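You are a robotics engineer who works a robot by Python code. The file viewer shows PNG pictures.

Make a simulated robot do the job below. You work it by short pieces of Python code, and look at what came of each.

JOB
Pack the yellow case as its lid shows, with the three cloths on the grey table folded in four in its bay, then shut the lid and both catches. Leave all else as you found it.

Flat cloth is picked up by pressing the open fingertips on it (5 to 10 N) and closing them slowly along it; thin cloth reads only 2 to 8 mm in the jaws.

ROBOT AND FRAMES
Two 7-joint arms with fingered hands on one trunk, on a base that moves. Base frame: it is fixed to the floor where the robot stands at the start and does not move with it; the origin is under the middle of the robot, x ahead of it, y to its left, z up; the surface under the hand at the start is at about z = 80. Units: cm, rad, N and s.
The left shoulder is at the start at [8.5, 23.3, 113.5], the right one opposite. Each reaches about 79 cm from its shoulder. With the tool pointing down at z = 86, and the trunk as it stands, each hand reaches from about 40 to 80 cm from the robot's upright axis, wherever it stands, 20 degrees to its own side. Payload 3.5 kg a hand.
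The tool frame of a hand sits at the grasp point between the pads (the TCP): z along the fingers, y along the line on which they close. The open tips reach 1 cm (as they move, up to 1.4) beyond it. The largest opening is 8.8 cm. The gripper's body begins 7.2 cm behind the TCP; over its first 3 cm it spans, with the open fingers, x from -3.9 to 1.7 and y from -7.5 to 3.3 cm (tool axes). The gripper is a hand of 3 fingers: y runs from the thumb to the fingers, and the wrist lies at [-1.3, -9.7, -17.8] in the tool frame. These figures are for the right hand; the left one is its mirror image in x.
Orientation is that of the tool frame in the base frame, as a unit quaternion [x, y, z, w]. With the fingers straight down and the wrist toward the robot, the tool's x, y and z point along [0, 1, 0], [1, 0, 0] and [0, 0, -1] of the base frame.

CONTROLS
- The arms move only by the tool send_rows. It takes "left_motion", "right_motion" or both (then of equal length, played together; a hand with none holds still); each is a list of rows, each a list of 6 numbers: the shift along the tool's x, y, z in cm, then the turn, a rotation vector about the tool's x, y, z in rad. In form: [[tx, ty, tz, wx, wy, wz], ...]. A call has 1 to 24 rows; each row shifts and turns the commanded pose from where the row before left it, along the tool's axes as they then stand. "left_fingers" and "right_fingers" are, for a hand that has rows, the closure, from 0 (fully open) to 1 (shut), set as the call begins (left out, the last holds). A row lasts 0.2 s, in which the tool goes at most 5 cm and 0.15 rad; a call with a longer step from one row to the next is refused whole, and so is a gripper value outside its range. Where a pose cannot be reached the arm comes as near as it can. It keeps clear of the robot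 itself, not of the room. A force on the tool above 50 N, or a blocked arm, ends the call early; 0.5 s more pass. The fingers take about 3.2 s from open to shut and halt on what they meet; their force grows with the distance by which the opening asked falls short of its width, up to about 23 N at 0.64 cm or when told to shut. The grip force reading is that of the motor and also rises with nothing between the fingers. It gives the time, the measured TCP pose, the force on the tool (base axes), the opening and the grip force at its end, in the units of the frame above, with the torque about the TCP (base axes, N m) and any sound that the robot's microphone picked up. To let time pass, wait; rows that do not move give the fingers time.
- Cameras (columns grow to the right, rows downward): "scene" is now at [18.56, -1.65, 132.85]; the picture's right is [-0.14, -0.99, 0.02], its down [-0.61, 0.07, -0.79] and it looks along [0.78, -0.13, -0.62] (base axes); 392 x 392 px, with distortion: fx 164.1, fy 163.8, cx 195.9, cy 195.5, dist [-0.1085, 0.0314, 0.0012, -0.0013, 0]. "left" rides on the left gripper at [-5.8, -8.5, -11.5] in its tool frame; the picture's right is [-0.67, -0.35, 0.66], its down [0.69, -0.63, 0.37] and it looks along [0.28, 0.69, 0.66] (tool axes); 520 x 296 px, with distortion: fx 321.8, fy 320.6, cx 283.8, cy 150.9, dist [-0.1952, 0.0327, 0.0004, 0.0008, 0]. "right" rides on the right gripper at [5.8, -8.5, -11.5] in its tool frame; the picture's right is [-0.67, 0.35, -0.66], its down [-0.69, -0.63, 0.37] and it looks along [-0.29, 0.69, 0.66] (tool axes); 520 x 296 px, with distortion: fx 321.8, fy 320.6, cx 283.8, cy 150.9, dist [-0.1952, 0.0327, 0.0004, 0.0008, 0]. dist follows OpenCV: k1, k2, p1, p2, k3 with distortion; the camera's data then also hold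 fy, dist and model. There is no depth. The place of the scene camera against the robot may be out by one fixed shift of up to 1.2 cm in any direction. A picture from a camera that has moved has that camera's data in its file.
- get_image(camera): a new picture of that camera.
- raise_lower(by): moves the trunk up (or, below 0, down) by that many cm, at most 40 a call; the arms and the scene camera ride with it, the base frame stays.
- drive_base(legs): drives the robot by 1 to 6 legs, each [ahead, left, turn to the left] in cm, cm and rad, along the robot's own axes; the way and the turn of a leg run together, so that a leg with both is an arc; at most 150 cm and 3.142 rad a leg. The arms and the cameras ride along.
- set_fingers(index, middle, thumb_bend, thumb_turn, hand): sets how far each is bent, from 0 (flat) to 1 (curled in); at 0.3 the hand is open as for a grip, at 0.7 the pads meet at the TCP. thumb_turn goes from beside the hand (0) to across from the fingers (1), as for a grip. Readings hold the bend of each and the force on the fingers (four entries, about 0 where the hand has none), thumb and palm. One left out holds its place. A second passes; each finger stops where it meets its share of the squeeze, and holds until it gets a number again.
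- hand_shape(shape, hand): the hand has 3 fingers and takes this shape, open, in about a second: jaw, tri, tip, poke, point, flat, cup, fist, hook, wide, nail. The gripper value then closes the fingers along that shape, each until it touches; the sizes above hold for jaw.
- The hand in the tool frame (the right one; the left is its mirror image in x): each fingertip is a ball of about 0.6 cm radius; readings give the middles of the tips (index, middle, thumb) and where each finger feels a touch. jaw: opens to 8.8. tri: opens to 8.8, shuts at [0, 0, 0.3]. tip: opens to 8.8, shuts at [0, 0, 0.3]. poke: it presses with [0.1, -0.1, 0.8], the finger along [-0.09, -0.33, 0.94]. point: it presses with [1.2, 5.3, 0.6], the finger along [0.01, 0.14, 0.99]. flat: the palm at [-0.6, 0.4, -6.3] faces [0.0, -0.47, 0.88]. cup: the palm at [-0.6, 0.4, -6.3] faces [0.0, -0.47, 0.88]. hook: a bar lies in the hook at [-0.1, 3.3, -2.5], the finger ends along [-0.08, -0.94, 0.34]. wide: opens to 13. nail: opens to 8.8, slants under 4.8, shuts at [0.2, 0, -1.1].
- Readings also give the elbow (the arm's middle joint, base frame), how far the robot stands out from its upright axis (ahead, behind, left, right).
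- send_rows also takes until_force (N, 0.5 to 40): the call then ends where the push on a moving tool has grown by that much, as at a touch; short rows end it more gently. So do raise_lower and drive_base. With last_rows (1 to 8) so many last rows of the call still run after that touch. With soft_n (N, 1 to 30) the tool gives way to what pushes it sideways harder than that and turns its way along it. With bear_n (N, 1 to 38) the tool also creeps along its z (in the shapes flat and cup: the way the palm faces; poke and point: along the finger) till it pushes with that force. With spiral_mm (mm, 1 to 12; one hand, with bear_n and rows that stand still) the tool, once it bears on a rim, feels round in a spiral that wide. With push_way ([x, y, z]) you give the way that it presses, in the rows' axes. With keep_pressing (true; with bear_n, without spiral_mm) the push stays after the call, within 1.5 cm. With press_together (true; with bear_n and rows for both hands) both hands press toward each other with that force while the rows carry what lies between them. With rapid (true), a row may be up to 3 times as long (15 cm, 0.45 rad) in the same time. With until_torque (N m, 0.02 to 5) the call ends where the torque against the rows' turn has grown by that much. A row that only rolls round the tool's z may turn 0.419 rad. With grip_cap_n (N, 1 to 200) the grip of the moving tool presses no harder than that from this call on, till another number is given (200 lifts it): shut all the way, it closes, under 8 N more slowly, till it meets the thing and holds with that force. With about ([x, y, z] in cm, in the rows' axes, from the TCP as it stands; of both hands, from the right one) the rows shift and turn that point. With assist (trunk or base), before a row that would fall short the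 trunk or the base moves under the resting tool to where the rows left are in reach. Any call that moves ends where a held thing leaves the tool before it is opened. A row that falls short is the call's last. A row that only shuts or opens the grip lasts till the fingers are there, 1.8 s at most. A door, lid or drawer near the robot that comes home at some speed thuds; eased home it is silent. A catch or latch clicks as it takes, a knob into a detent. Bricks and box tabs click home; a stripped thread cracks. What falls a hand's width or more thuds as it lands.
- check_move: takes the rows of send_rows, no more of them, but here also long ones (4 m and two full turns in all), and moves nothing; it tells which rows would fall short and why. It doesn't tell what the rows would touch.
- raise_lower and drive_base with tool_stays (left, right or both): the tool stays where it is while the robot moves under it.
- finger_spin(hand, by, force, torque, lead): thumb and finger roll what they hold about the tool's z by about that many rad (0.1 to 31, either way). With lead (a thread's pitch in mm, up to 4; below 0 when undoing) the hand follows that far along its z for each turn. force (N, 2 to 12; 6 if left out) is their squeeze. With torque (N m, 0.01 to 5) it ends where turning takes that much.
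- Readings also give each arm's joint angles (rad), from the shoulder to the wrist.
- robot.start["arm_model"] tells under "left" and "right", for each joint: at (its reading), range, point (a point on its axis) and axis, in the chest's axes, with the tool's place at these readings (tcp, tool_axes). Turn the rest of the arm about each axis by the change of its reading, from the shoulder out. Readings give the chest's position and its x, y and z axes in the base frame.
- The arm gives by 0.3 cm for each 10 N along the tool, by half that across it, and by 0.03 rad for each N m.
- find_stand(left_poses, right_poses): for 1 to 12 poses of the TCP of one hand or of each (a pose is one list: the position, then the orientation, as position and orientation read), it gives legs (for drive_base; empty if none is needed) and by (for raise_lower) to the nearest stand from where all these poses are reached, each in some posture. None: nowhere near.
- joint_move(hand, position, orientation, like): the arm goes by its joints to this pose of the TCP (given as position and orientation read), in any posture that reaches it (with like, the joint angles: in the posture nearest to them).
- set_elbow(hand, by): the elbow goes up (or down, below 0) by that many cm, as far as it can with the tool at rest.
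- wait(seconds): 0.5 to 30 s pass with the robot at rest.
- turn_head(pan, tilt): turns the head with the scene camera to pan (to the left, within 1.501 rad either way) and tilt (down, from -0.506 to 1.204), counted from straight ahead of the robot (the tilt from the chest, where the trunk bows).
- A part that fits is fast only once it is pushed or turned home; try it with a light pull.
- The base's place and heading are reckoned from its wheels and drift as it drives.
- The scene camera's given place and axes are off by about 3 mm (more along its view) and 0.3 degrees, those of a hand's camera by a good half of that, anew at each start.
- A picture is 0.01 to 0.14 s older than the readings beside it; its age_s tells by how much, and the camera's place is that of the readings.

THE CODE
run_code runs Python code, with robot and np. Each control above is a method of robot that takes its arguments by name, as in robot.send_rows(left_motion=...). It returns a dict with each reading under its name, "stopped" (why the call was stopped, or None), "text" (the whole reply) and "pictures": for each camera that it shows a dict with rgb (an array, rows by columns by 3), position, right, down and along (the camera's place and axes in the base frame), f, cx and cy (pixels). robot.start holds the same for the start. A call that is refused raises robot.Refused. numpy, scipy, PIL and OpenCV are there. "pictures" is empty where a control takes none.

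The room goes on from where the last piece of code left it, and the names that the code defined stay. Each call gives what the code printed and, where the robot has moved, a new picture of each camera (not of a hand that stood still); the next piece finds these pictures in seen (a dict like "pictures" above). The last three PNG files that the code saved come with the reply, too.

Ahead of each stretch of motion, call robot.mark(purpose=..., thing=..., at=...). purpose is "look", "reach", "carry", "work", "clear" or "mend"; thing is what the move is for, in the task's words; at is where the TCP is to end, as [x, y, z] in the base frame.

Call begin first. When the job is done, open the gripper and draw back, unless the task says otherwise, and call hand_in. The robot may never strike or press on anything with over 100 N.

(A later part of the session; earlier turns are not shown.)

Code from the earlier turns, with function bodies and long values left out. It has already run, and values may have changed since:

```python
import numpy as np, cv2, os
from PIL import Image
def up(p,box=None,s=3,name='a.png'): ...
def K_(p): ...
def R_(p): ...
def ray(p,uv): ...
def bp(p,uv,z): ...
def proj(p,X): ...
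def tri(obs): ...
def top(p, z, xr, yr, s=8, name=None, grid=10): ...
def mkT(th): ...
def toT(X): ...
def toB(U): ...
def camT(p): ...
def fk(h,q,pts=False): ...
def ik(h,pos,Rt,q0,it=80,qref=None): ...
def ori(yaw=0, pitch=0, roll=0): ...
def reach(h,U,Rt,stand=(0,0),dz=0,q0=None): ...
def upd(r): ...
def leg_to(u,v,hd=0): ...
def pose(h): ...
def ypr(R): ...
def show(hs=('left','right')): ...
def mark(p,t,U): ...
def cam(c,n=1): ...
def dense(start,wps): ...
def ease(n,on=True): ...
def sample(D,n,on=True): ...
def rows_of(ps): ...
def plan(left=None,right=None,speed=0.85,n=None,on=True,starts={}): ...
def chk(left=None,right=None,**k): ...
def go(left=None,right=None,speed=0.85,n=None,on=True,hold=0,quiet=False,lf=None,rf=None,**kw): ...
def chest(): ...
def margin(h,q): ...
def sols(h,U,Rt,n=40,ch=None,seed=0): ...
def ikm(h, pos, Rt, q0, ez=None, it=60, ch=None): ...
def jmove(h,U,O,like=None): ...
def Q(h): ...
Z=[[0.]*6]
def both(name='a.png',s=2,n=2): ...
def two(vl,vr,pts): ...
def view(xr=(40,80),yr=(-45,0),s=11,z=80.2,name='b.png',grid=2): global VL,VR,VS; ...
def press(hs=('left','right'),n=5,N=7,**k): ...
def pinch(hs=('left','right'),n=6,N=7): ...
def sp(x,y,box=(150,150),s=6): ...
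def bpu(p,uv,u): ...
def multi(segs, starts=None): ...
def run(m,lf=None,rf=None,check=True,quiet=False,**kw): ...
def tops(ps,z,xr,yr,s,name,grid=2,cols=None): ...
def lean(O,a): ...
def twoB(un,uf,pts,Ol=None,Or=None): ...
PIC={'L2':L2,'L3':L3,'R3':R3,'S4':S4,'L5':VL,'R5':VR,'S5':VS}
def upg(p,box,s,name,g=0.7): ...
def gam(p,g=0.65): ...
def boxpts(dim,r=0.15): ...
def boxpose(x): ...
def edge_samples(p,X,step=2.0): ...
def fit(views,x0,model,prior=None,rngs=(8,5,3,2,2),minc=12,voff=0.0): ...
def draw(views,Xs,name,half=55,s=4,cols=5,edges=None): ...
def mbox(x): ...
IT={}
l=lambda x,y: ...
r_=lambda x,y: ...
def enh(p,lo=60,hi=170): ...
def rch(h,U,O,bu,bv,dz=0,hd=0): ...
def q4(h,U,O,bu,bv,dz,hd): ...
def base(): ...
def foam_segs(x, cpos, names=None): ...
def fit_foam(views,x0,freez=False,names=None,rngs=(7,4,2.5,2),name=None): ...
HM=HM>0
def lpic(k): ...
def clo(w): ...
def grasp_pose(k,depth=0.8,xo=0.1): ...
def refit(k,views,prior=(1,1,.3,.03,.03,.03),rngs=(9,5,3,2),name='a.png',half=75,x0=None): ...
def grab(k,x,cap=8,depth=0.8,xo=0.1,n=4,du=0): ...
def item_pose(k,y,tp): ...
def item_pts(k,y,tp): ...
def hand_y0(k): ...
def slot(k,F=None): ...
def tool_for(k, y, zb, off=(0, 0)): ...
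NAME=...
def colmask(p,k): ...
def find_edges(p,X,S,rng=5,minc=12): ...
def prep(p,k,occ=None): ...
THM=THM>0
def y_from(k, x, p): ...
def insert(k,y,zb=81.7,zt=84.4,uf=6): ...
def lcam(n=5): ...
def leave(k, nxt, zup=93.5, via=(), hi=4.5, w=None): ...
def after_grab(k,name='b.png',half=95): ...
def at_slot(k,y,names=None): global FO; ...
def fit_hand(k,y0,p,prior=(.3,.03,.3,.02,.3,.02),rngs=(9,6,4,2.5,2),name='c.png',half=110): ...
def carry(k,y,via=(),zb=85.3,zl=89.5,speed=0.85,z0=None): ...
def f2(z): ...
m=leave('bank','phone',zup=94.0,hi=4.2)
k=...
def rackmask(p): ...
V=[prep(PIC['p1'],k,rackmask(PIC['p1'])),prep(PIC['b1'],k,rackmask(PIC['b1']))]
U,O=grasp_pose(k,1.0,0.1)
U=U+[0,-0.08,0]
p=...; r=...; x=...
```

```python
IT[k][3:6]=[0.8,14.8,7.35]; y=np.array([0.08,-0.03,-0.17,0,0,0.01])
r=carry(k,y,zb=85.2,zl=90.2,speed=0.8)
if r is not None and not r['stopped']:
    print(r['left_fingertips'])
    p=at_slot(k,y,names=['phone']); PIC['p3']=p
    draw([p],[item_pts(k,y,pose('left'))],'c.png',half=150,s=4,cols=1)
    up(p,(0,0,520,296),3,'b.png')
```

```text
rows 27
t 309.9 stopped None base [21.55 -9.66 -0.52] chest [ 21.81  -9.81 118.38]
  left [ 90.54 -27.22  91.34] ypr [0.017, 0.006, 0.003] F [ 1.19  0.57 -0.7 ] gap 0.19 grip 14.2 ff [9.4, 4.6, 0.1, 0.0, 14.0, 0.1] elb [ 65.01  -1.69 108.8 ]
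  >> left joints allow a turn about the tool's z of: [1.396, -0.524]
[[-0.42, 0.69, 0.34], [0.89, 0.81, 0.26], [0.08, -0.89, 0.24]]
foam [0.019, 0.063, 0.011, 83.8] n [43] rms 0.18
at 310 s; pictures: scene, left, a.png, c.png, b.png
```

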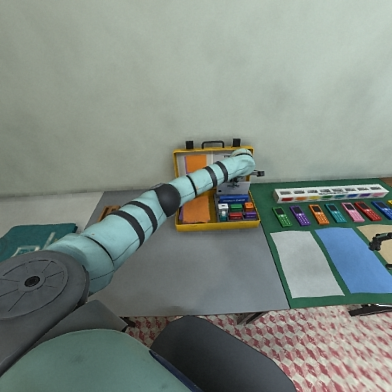

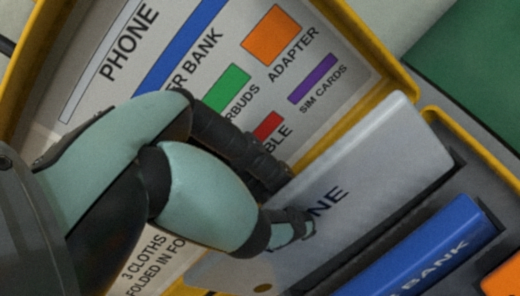

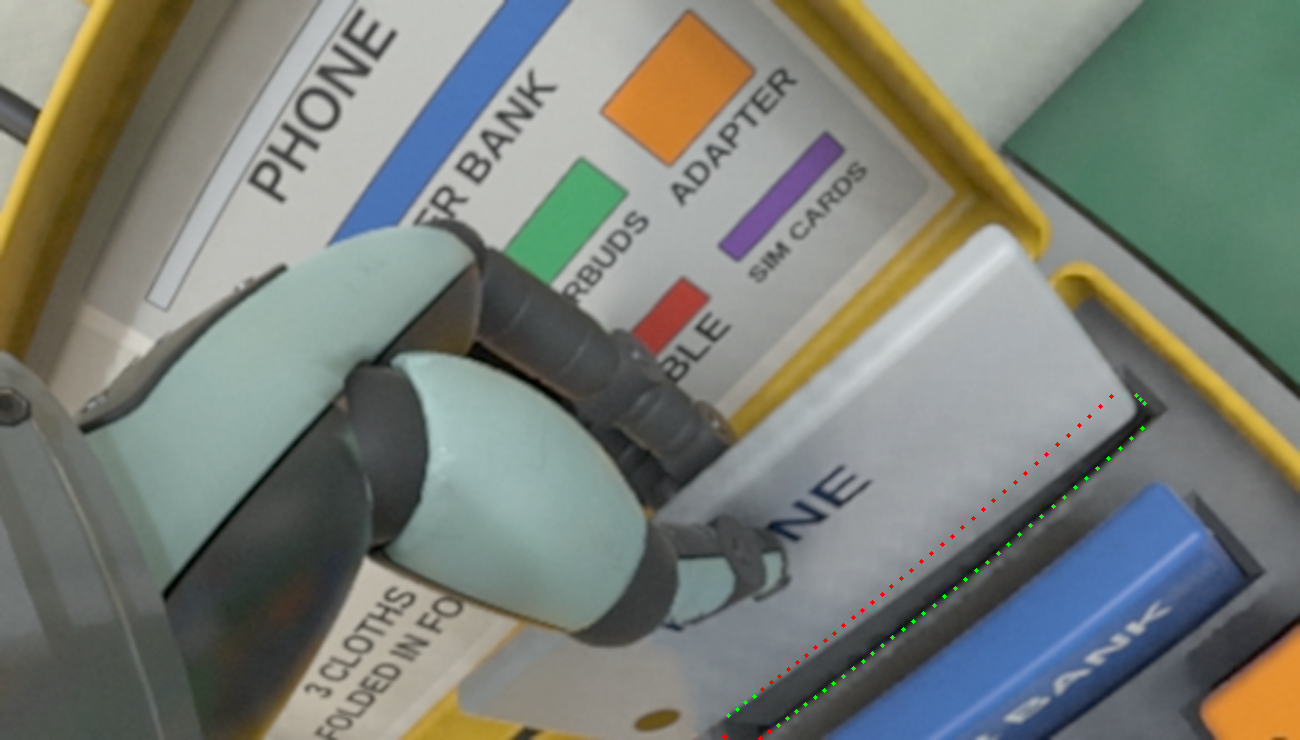

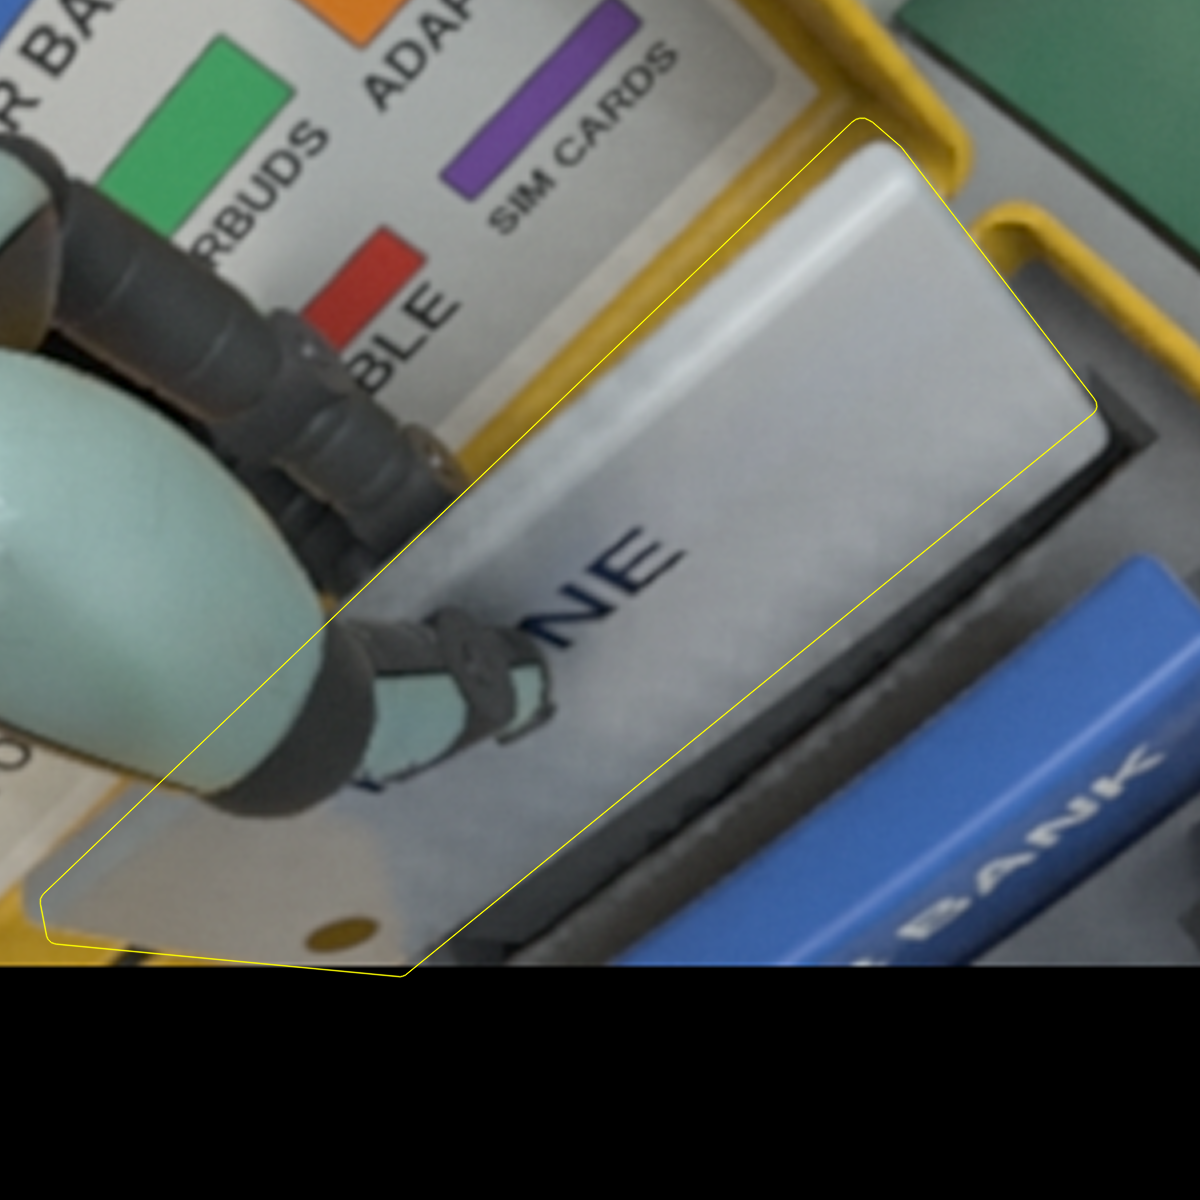

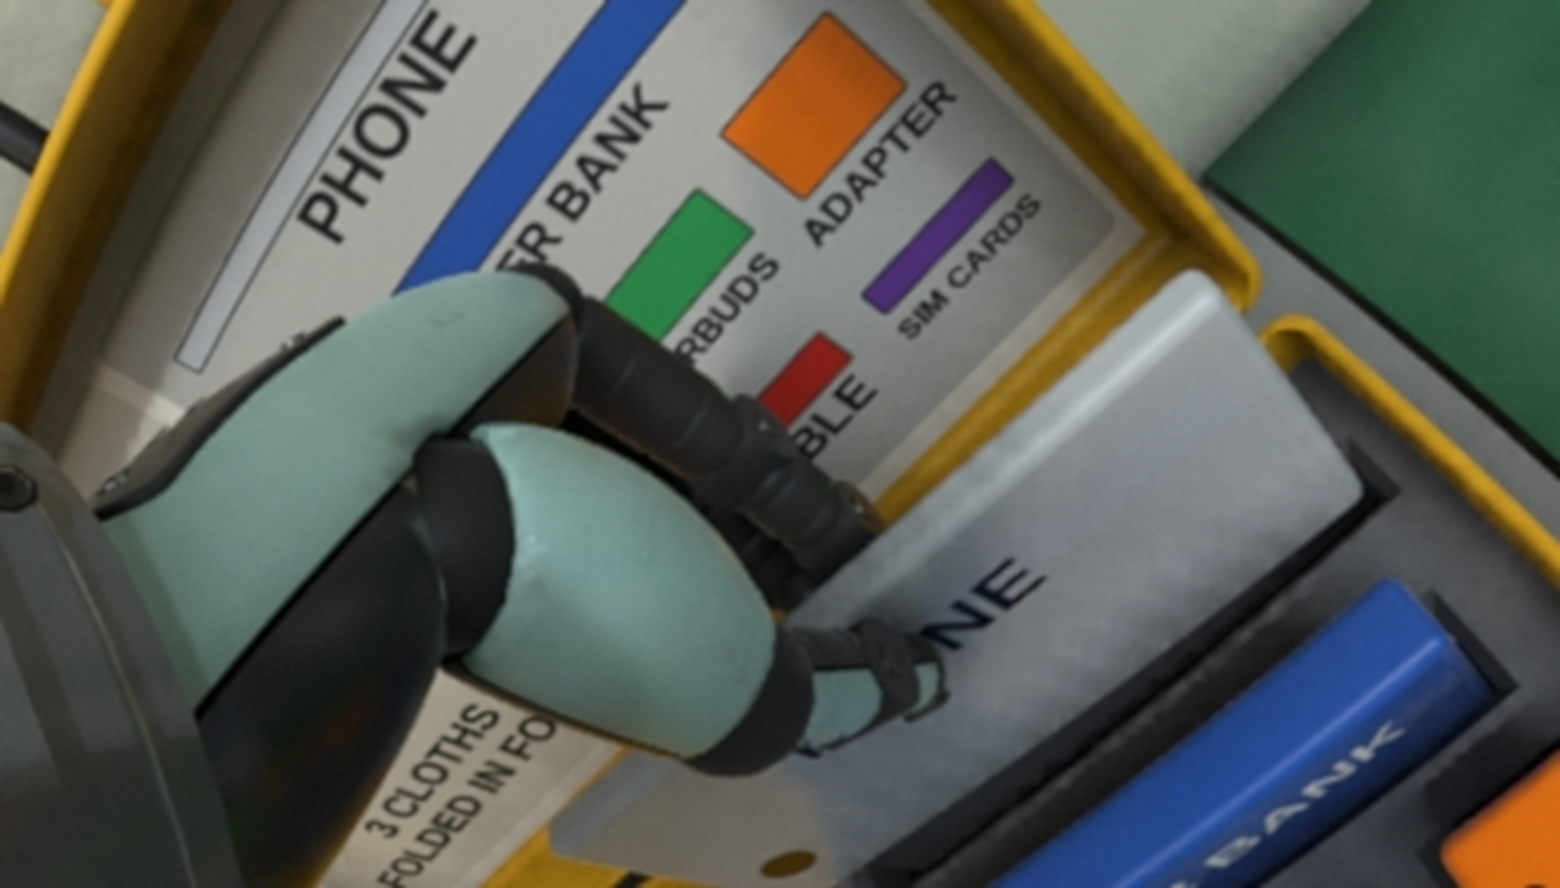

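```python
tp=pose('left'); q=prep(p,k,THM)
z0=np.r_[y,IT[k][3:6]]; z0[5]=0.05; z0[4]=0.02
for pr in [(.3,.05,.1,.005,.05,.1,.02,.1,.5),(.3,.05,.1,.05,.05,.1,.02,.1,.02),(.3,.05,.2,.03,.05,.1,.02,.15,.2)]:
    z,Xs,e=fit([q],z0,f2,prior=list(pr),rngs=(7,5,3,2)); print(np.round(z,3).tolist(),e)
    X=f2(z); print('   ',X.min(0),X.max(0))
draw([q],Xs,'c.png',half=150,s=4,cols=1)
```

```text
[0.128, -0.067, -0.237, 0.004, 0.021, 0.038, 0.807, 14.911, 7.959] 0.24416721494076618
    [ 89.92 -34.57  84.44] [ 91.04 -19.47  92.76]
[0.107, -0.051, -0.203, 0.051, 0.027, 0.037, 0.799, 14.869, 7.35] 0.1731666108703093
    [ 89.67 -34.57  84.97] [ 91.07 -19.49  92.77]
[0.13, -0.05, -0.211, 0.045, 0.025, 0.04, 0.801, 14.903, 7.402] 0.18635655162685258
    [ 89.68 -34.57  84.95] [ 91.09 -19.46  92.76]
at 310 s; pictures: c.png
```

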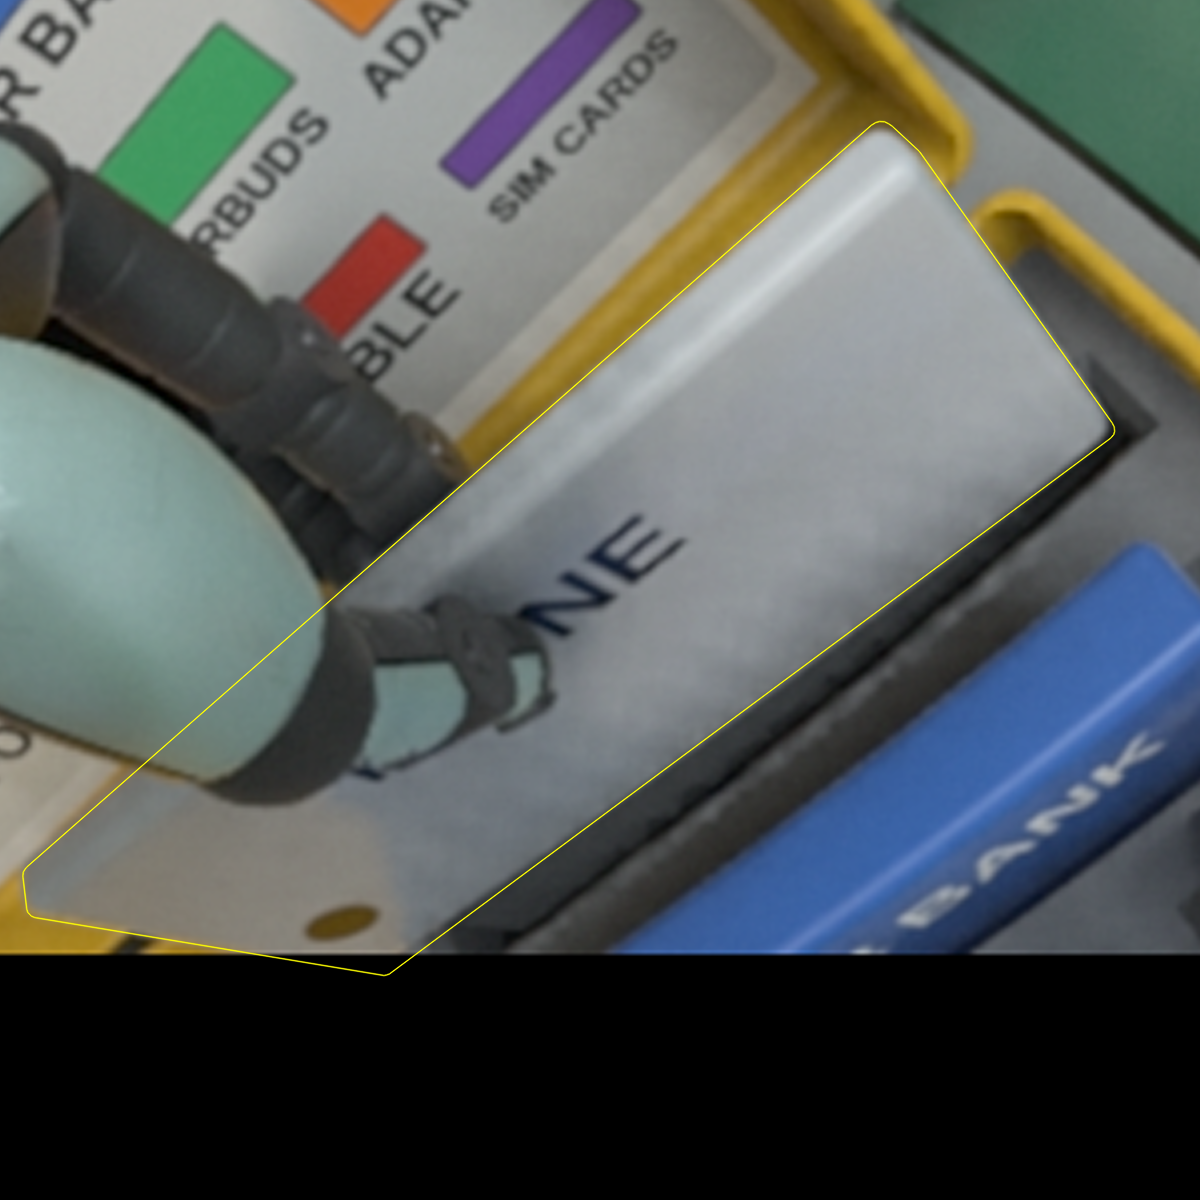

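```python
y=np.array([0.11,-0.05,-0.2,0.055,0.027,0.04]); IT[k][3:6]=[0.8,14.87,7.3]
U1,O=tool_for(k,y,84.4); print(U1)
print(robot.check_move(**plan(left=[(U1,O),(tool_for(k,y,81.3)[0],O)],n=6))['text'])
r=insert(k,y,zb=81.3,zt=84.4,uf=6)
p=lcam(); up(p,(0,0,520,296),3,'b.png'); draw([p],[item_pts(k,y,pose('left'))],'c.png',half=150,s=4,cols=1); print(r['left_fingertips'])
```

```text
[ 90.73 -27.17  90.51]
every row is in reach
left fingertips at the last pose, as now bent (base frame): [[59.9, -74.3, 87.0], [60.7, -73.3, 87.1], [58.8, -73.1, 87.1]]
rows 9
t 312.2 stopped None base [21.55 -9.66 -0.52] chest [ 21.81  -9.81 118.38]
  left [ 90.66 -27.2   87.33] ypr [0.048, 0.05, -0.026] F [ 0.63  0.31 -0.5 ] gap 0.14 grip 13.7 ff [9.1, 4.5, 0.0, 0.0, 13.4, 0.1] elb [ 64.24  -1.62 106.9 ]
  >> left joints allow a turn about the tool's z of: [1.396, -0.349]
target [ 90.73 -27.17  87.41] item bottom z 81.22
[[-0.37, 0.55, 0.33], [0.89, 0.81, 0.26], [0.06, -0.91, 0.34]]
at 312 s; pictures: scene, left, b.png, c.png
```

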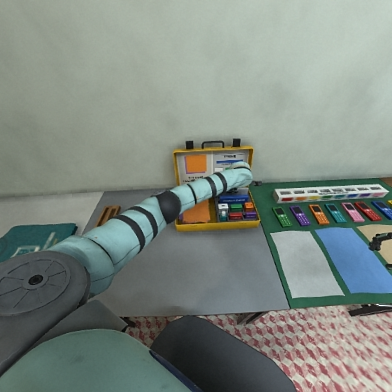

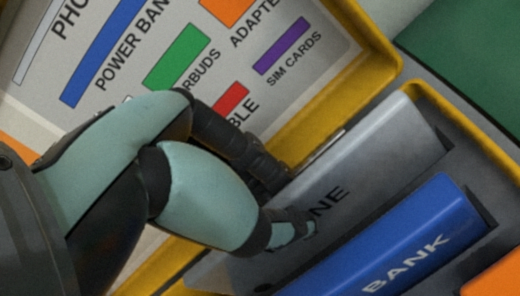

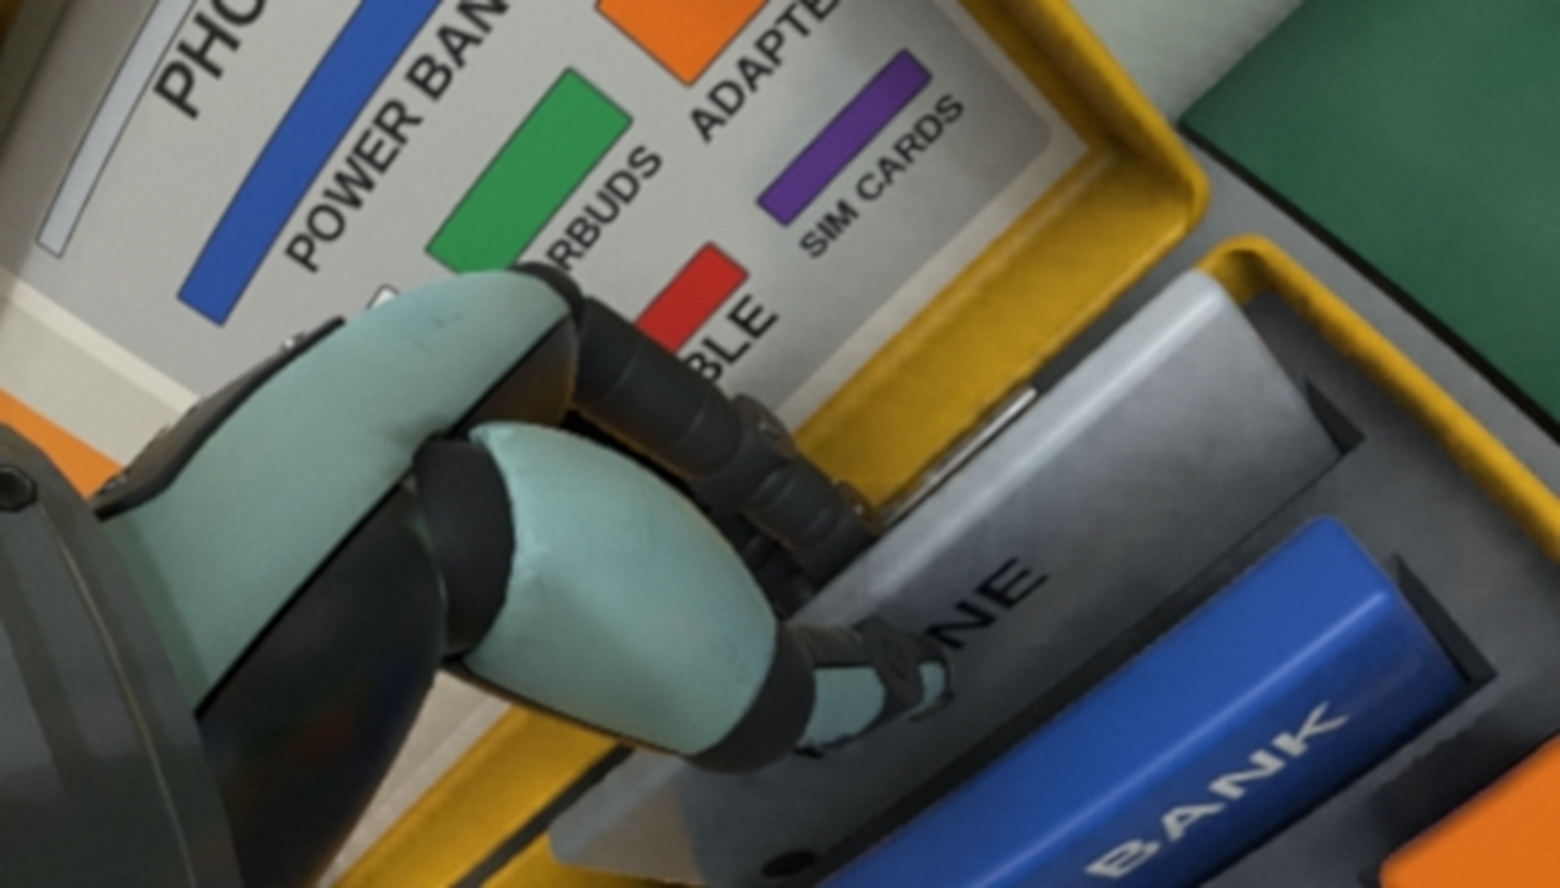

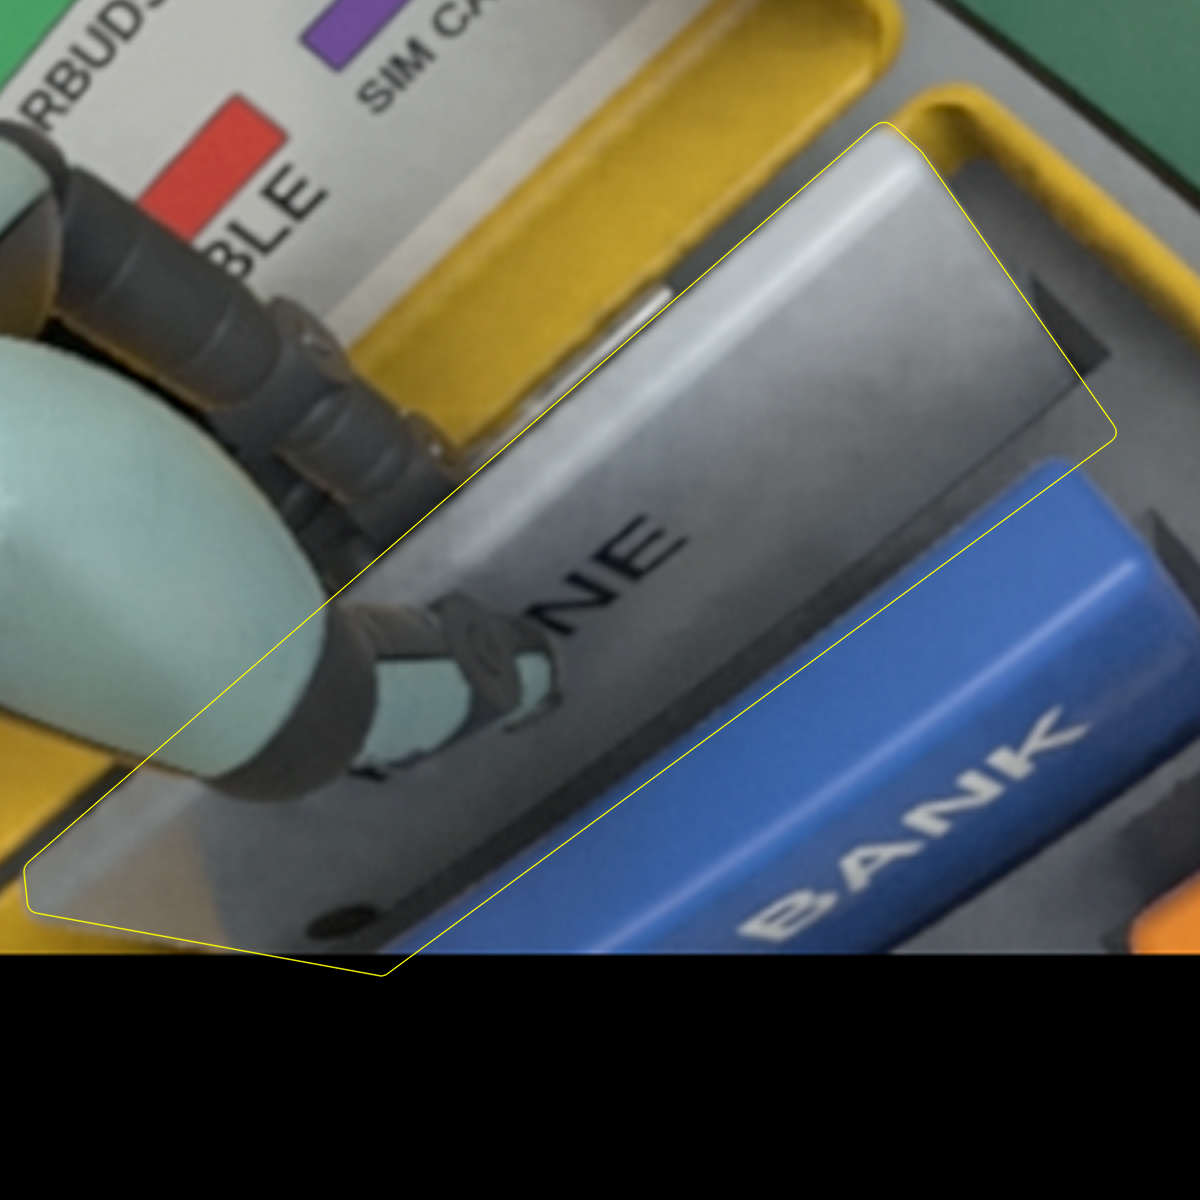

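```python
PIC['p4']=p
print(list(PIC.keys()))
H0=np.array([100.,-18.5,107.])
for n_,q in PIC.items():
    try:
        X=np.array([[100,-8,107],[100,-18.5,107],[100,-28.7,107],[74,-8,84.3],[74,-28.7,84.3]],float)
        uv=proj(q,X); h,w=q['rgb'].shape[:2]; dep=(X-q['position'])@q['along']
        ok=(uv[:,0]>0)&(uv[:,0]<w)&(uv[:,1]>0)&(uv[:,1]<h)&(dep>0)
        if ok.any(): print(n_,np.round(q['position'],0),ok.astype(int),np.round(dep,0))
    except Exception as e: print(n_,e)
ims=[]
for n_ in ('b1','p1'):
    im=Image.fromarray(gam(PIC[n_])['rgb']).crop((0,0,110,110)).resize((880,880),Image.BICUBIC); ims.append(np.array(im))
Image.fromarray(np.hstack(ims)).save('a.png')
```

```text
['L2', 'L3', 'R3', 'S4', 'L5', 'R5', 'S5', 'L6', 'R6', 'S6', 'L7', 'R7', 'S7', 'L8', 'R8', 'S8', 'L9', 'R9', 'S9', 'L10', 'S10', 'c1', 'c2', 'c3', 'b1', 'bk1', 'bk2', 'p1', 'p2', 'p3', 'p4']
L2 [ 48. -13. 117.] [0 0 0 1 1] [44. 41. 38. 41. 35.]
L3 [ 48. -13. 123.] [0 0 0 1 1] [48. 45. 42. 45. 39.]
R3 [ 45. -29. 101.] [0 0 0 0 1] [28. 31. 34. 25. 31.]
S4 [ 24. -11. 138.] [1 1 1 1 1] [76. 76. 76. 74. 73.]
L5 [ 62.  10. 108.] [1 1 0 1 0] [32. 36. 40. 31. 40.]
R5 [ 66. -22. 109.] [0 0 0 1 0] [28. 23. 19. 27. 18.]
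S5 [ 36.  -6. 138.] [1 1 1 1 1] [67. 67. 67. 65. 65.]
L6 [ 53.  10. 108.] [1 1 1 1 1] [37. 42. 46. 36. 45.]
R6 [ 57. -22. 109.] [0 0 0 1 0] [33. 29. 24. 32. 24.]
S6 [ 27.  -6. 138.] [1 1 1 1 1] [74. 74. 74. 72. 72.]
R7 [ 61.   7. 109.] [1 0 0 0 0] [32. 33. 34. 27. 30.]
S7 [ 36.  -6. 138.] [1 1 1 1 1] [67. 68. 68. 65. 65.]
S8 [ 27.   7. 138.] [1 1 1 1 1] [74. 74. 74. 72. 72.]
R9 [ 63. -33. 109.] [0 0 1 0 1] [31. 30. 30. 26. 25.]
S9 [ 36.  -6. 138.] [1 1 1 1 1] [67. 67. 67. 65. 65.]
L10 [ 66.   1. 110.] [1 1 1 1 1] [27. 32. 36. 26. 35.]
S10 [ 35. -12. 139.] [1 1 1 1 1] [69. 69. 68. 66. 66.]
c1 [ 65.   2. 101.] [0 0 0 1 0] [20. 18. 16. 16. 12.]
c3 [ 70. -27. 102.] [0 0 0 0 1] [21. 18. 16. 20. 14.]
b1 [ 75.  40. 102.] [1 1 1 0 0] [37. 44. 51. 44. 59.]
p1 [ 74.  43. 102.] [1 1 1 0 0] [40. 47. 54. 47. 62.]
p2 [75. 43. 98.] [1 1 0 0 0] [37. 44. 51. 44. 59.]
at 312 s; pictures: a.png
```

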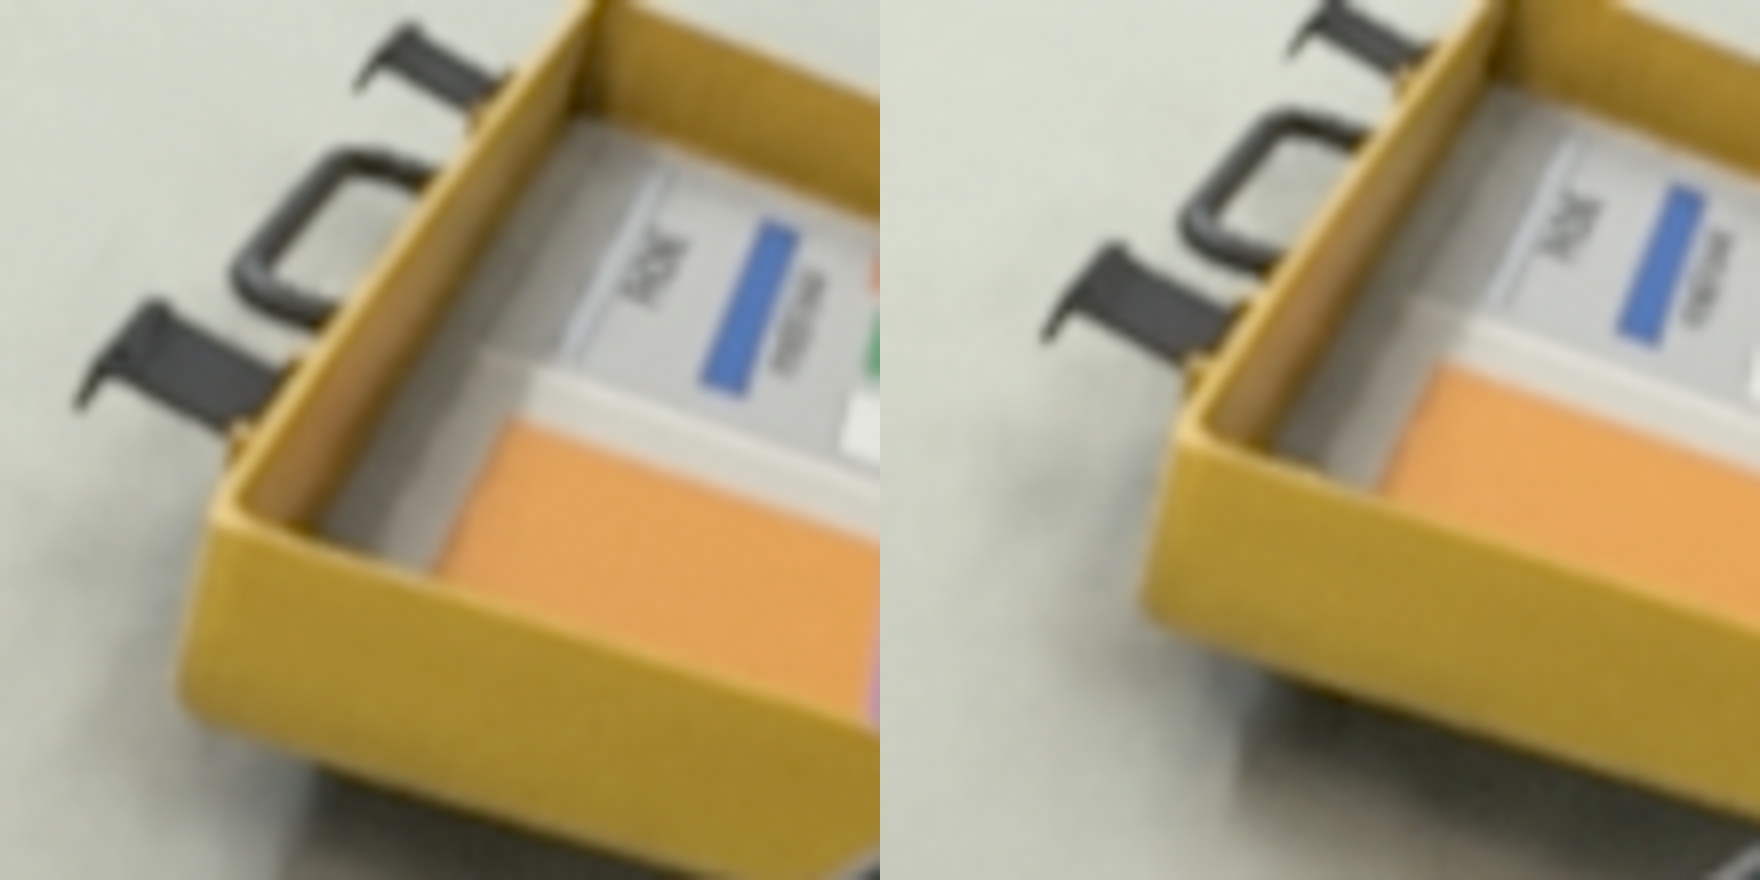

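```python
upg(PIC['L10'],(0,0,520,296),3,'a.png'); upg(PIC['R9'],(0,0,520,296),3,'b.png'); upg(PIC['b1'],(0,0,300,120),5.5,'c.png')
```

```text
at 312 s; pictures: a.png, b.png, c.png
```

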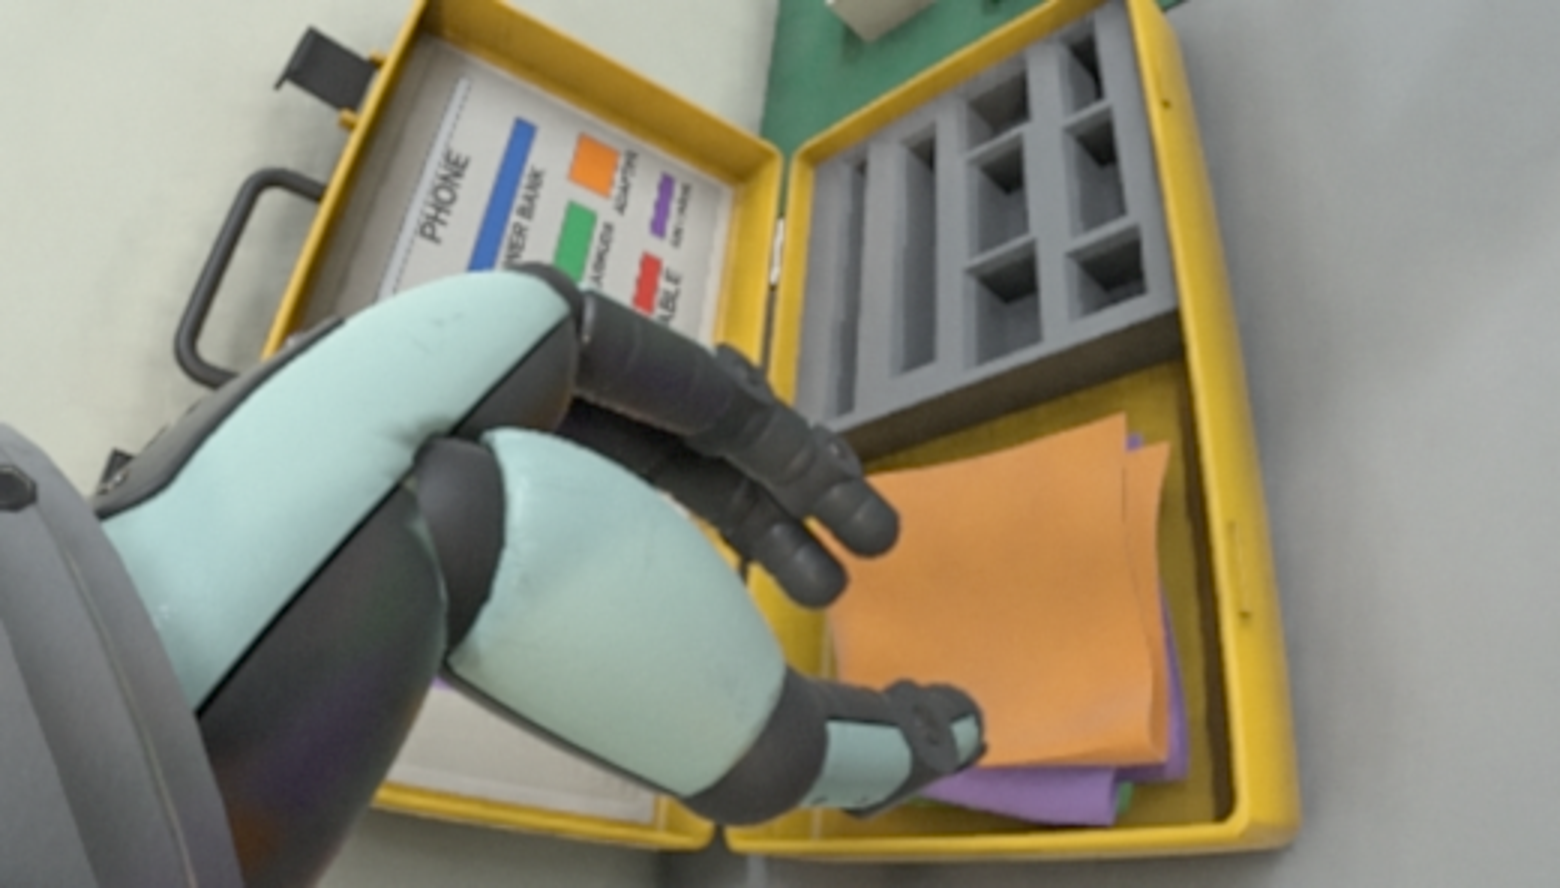

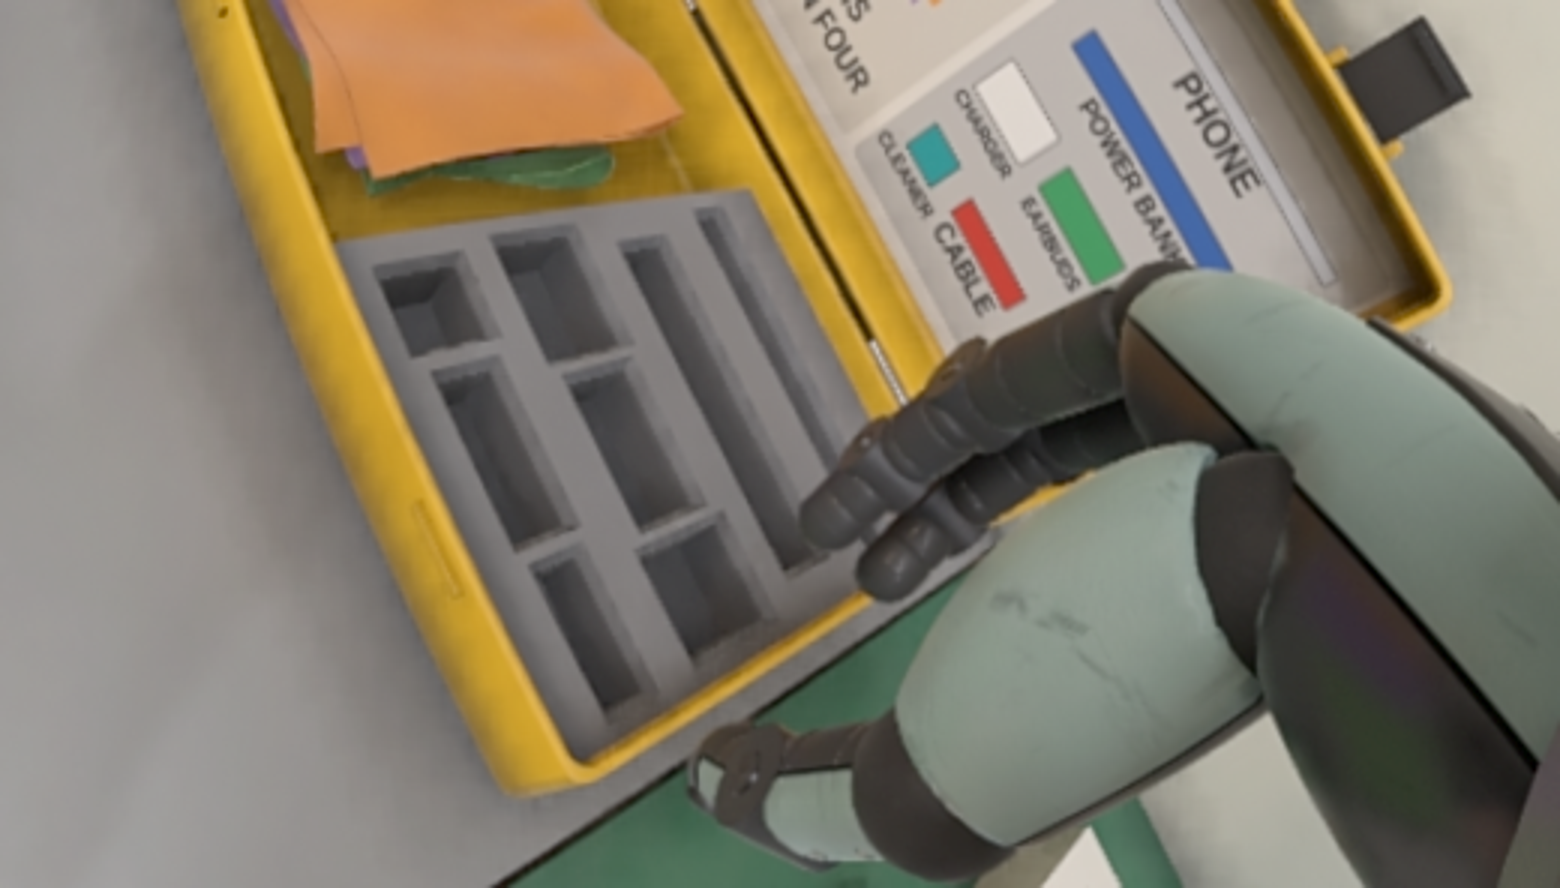

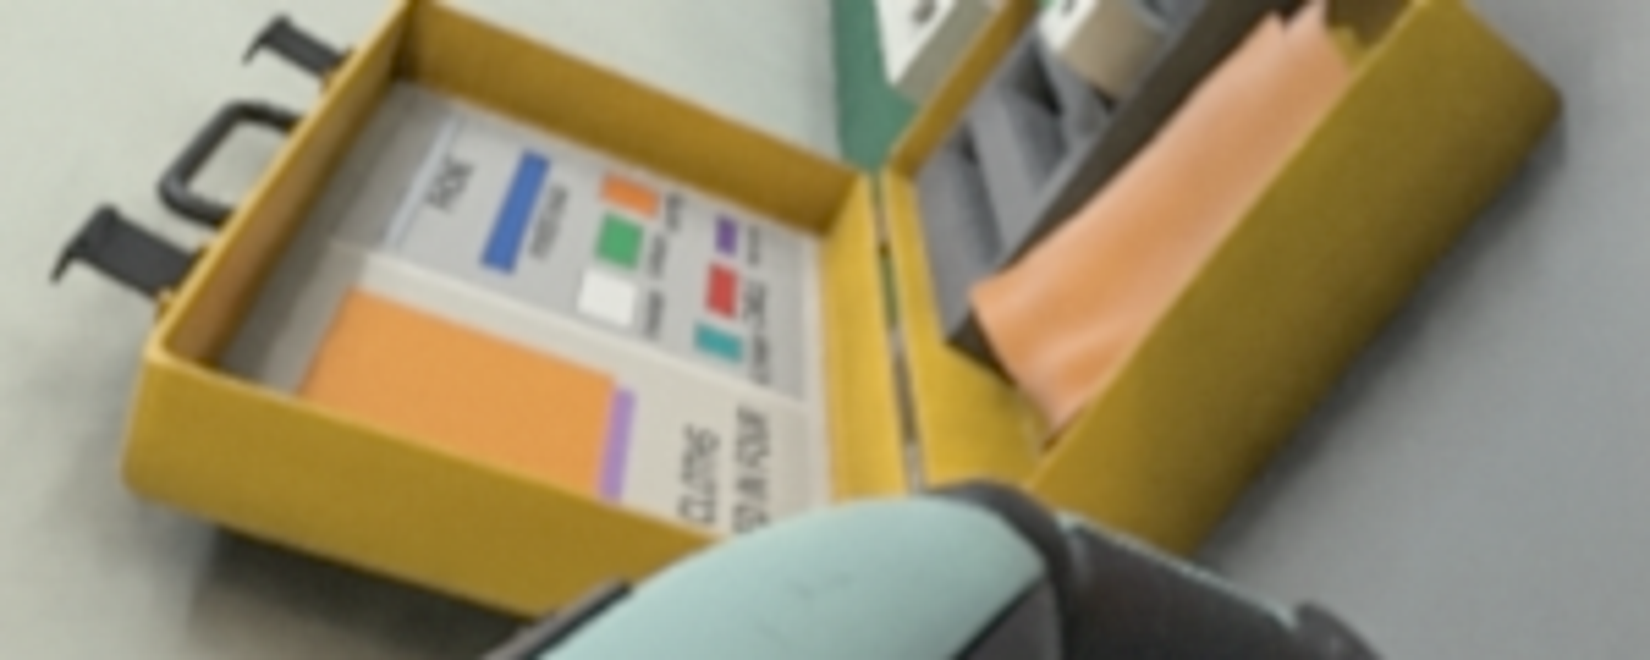

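```python
def bv(p,uv,v):
    d=ray(p,uv)[0]; o=np.array(p['position'],float); return o+d*(v-o[1])/d[1]
b1=PIC['b1']; L10=PIC['L10']; R9=PIC['R9']; p1=PIC['p1']
B=lambda x,y:(x/8-.5,y/8-.5); B5=lambda x,y:(x/5.5-.5,y/5.5-.5); L=lambda x,y:(x/3-.5,y/3-.5); P8=lambda x,y:((x-880)/8-.5,y/8-.5)
print('handle L bend',tri([(b1,B(247,277)),(p1,P8(1193,222)),(L10,L(187,352))]))
print('handle R bend',tri([(b1,B(342,162)),(p1,P8(1283,120)),(L10,L(262,180))]))
print('R catch tab left end',tri([(b1,B(357,90)),(L10,L(277,88))]))
print('R catch tip right',tri([(b1,B(412,22)),(L10,L(312,27)),(R9,L(1470,96))]))
print('R catch pivot left',tri([(b1,B(480,118)),(L10,L(346,119)),(R9,L(1338,58))]))
print('R catch pivot right',tri([(L10,L(378,60)),(R9,L(1394,150))]))
print('lid right rear corner',tri([(b1,B5(868,172)),(L10,L(783,152))]))
print('base right rear corner',tri([(b1,B5(888,172)),(L10,L(793,155))]))
for n_,uv,v in [('lid FL rim',B(218,510),-1.3),('lid FL top',B(180,700),-1.4),('Lcatch pivot',B(238,440),-6.2),('Lcatch tip',B(100,372),-6.6),('Lcatch tab',B(78,408),-6.6),('Lcatch hook',B(120,352),-6.6),('Lcatch plate base',B(228,428),-6.6),('base FL bottom',B5(1563,105),-1.4),('hinge L',B5(912,470),-6.5),('hinge R',B5(881,235),-29)]:
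    print(n_,bv(b1,uv,v))
print('hinge R pin',tri([(L10,L(782,222)),(PIC['p4'],L(1034,393)),(PIC['bk1'],L(1045,350)),(PIC['bk2'],L(986,314))]))
print('hinge R pin left',tri([(L10,L(775,282)),(R9,L(872,343)),(PIC['bk1'],L(928,455)),(PIC['bk2'],L(862,425))]))
print('keeper R',tri([(L10,L(1166,104)),(R9,L(417,503))]), [bv(R9,L(*a),b) for a,b in(((417,503),-27.2),((458,596),-30.2))])
```

```text
handle L bend (array([100.24, -14.54, 107.31]), [0.04, 0.08, 0.1])
handle R bend (array([100.39, -22.47, 107.29]), [0.11, 0.03, 0.1])
R catch tab left end (array([100.5 , -26.87, 108.29]), [0.01, 0.01])
R catch tip right (array([ 99.6 , -30.06, 108.36]), [0.2, 0.14, 0.25])
R catch pivot left (array([ 99.56, -26.63, 105.33]), [0.06, 0.08, 0.06])
R catch pivot right (array([ 99.78, -30.42, 105.27]), [0.16, 0.16])
lid right rear corner (array([ 94.63, -35.82,  85.61]), [0.1, 0.1])
base right rear corner (array([ 94.25, -35.77,  85.04]), [0.24, 0.24])
lid FL rim [ 97.76  -1.3  104.8 ]
lid FL top [101.27  -1.4  104.12]
Lcatch pivot [ 99.12  -6.2  105.38]
Lcatch tip [ 99.4   -6.6  108.15]
Lcatch tab [100.21  -6.6  108.25]
Lcatch hook [ 98.88  -6.6  107.96]
Lcatch plate base [ 99.22  -6.6  105.66]
base FL bottom [74.28 -1.4  80.48]
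hinge L [93.4  -6.5  86.04]
hinge R [ 94.61 -29.    85.15]
hinge R pin (array([ 94.31, -31.03,  85.26]), [0.17, 0.07, 0.07, 0.05])
hinge R pin left (array([ 94.24, -27.12,  85.4 ]), [0.1, 0.09, 0.04, 0.02])
keeper R (array([ 74.18, -27.38,  84.54]), [0.21, 0.21]) [array([ 74.32, -27.2 ,  83.71]), array([ 73.79, -30.2 ,  84.75])]
at 312 s; pictures: none, as the robot has not moved
```

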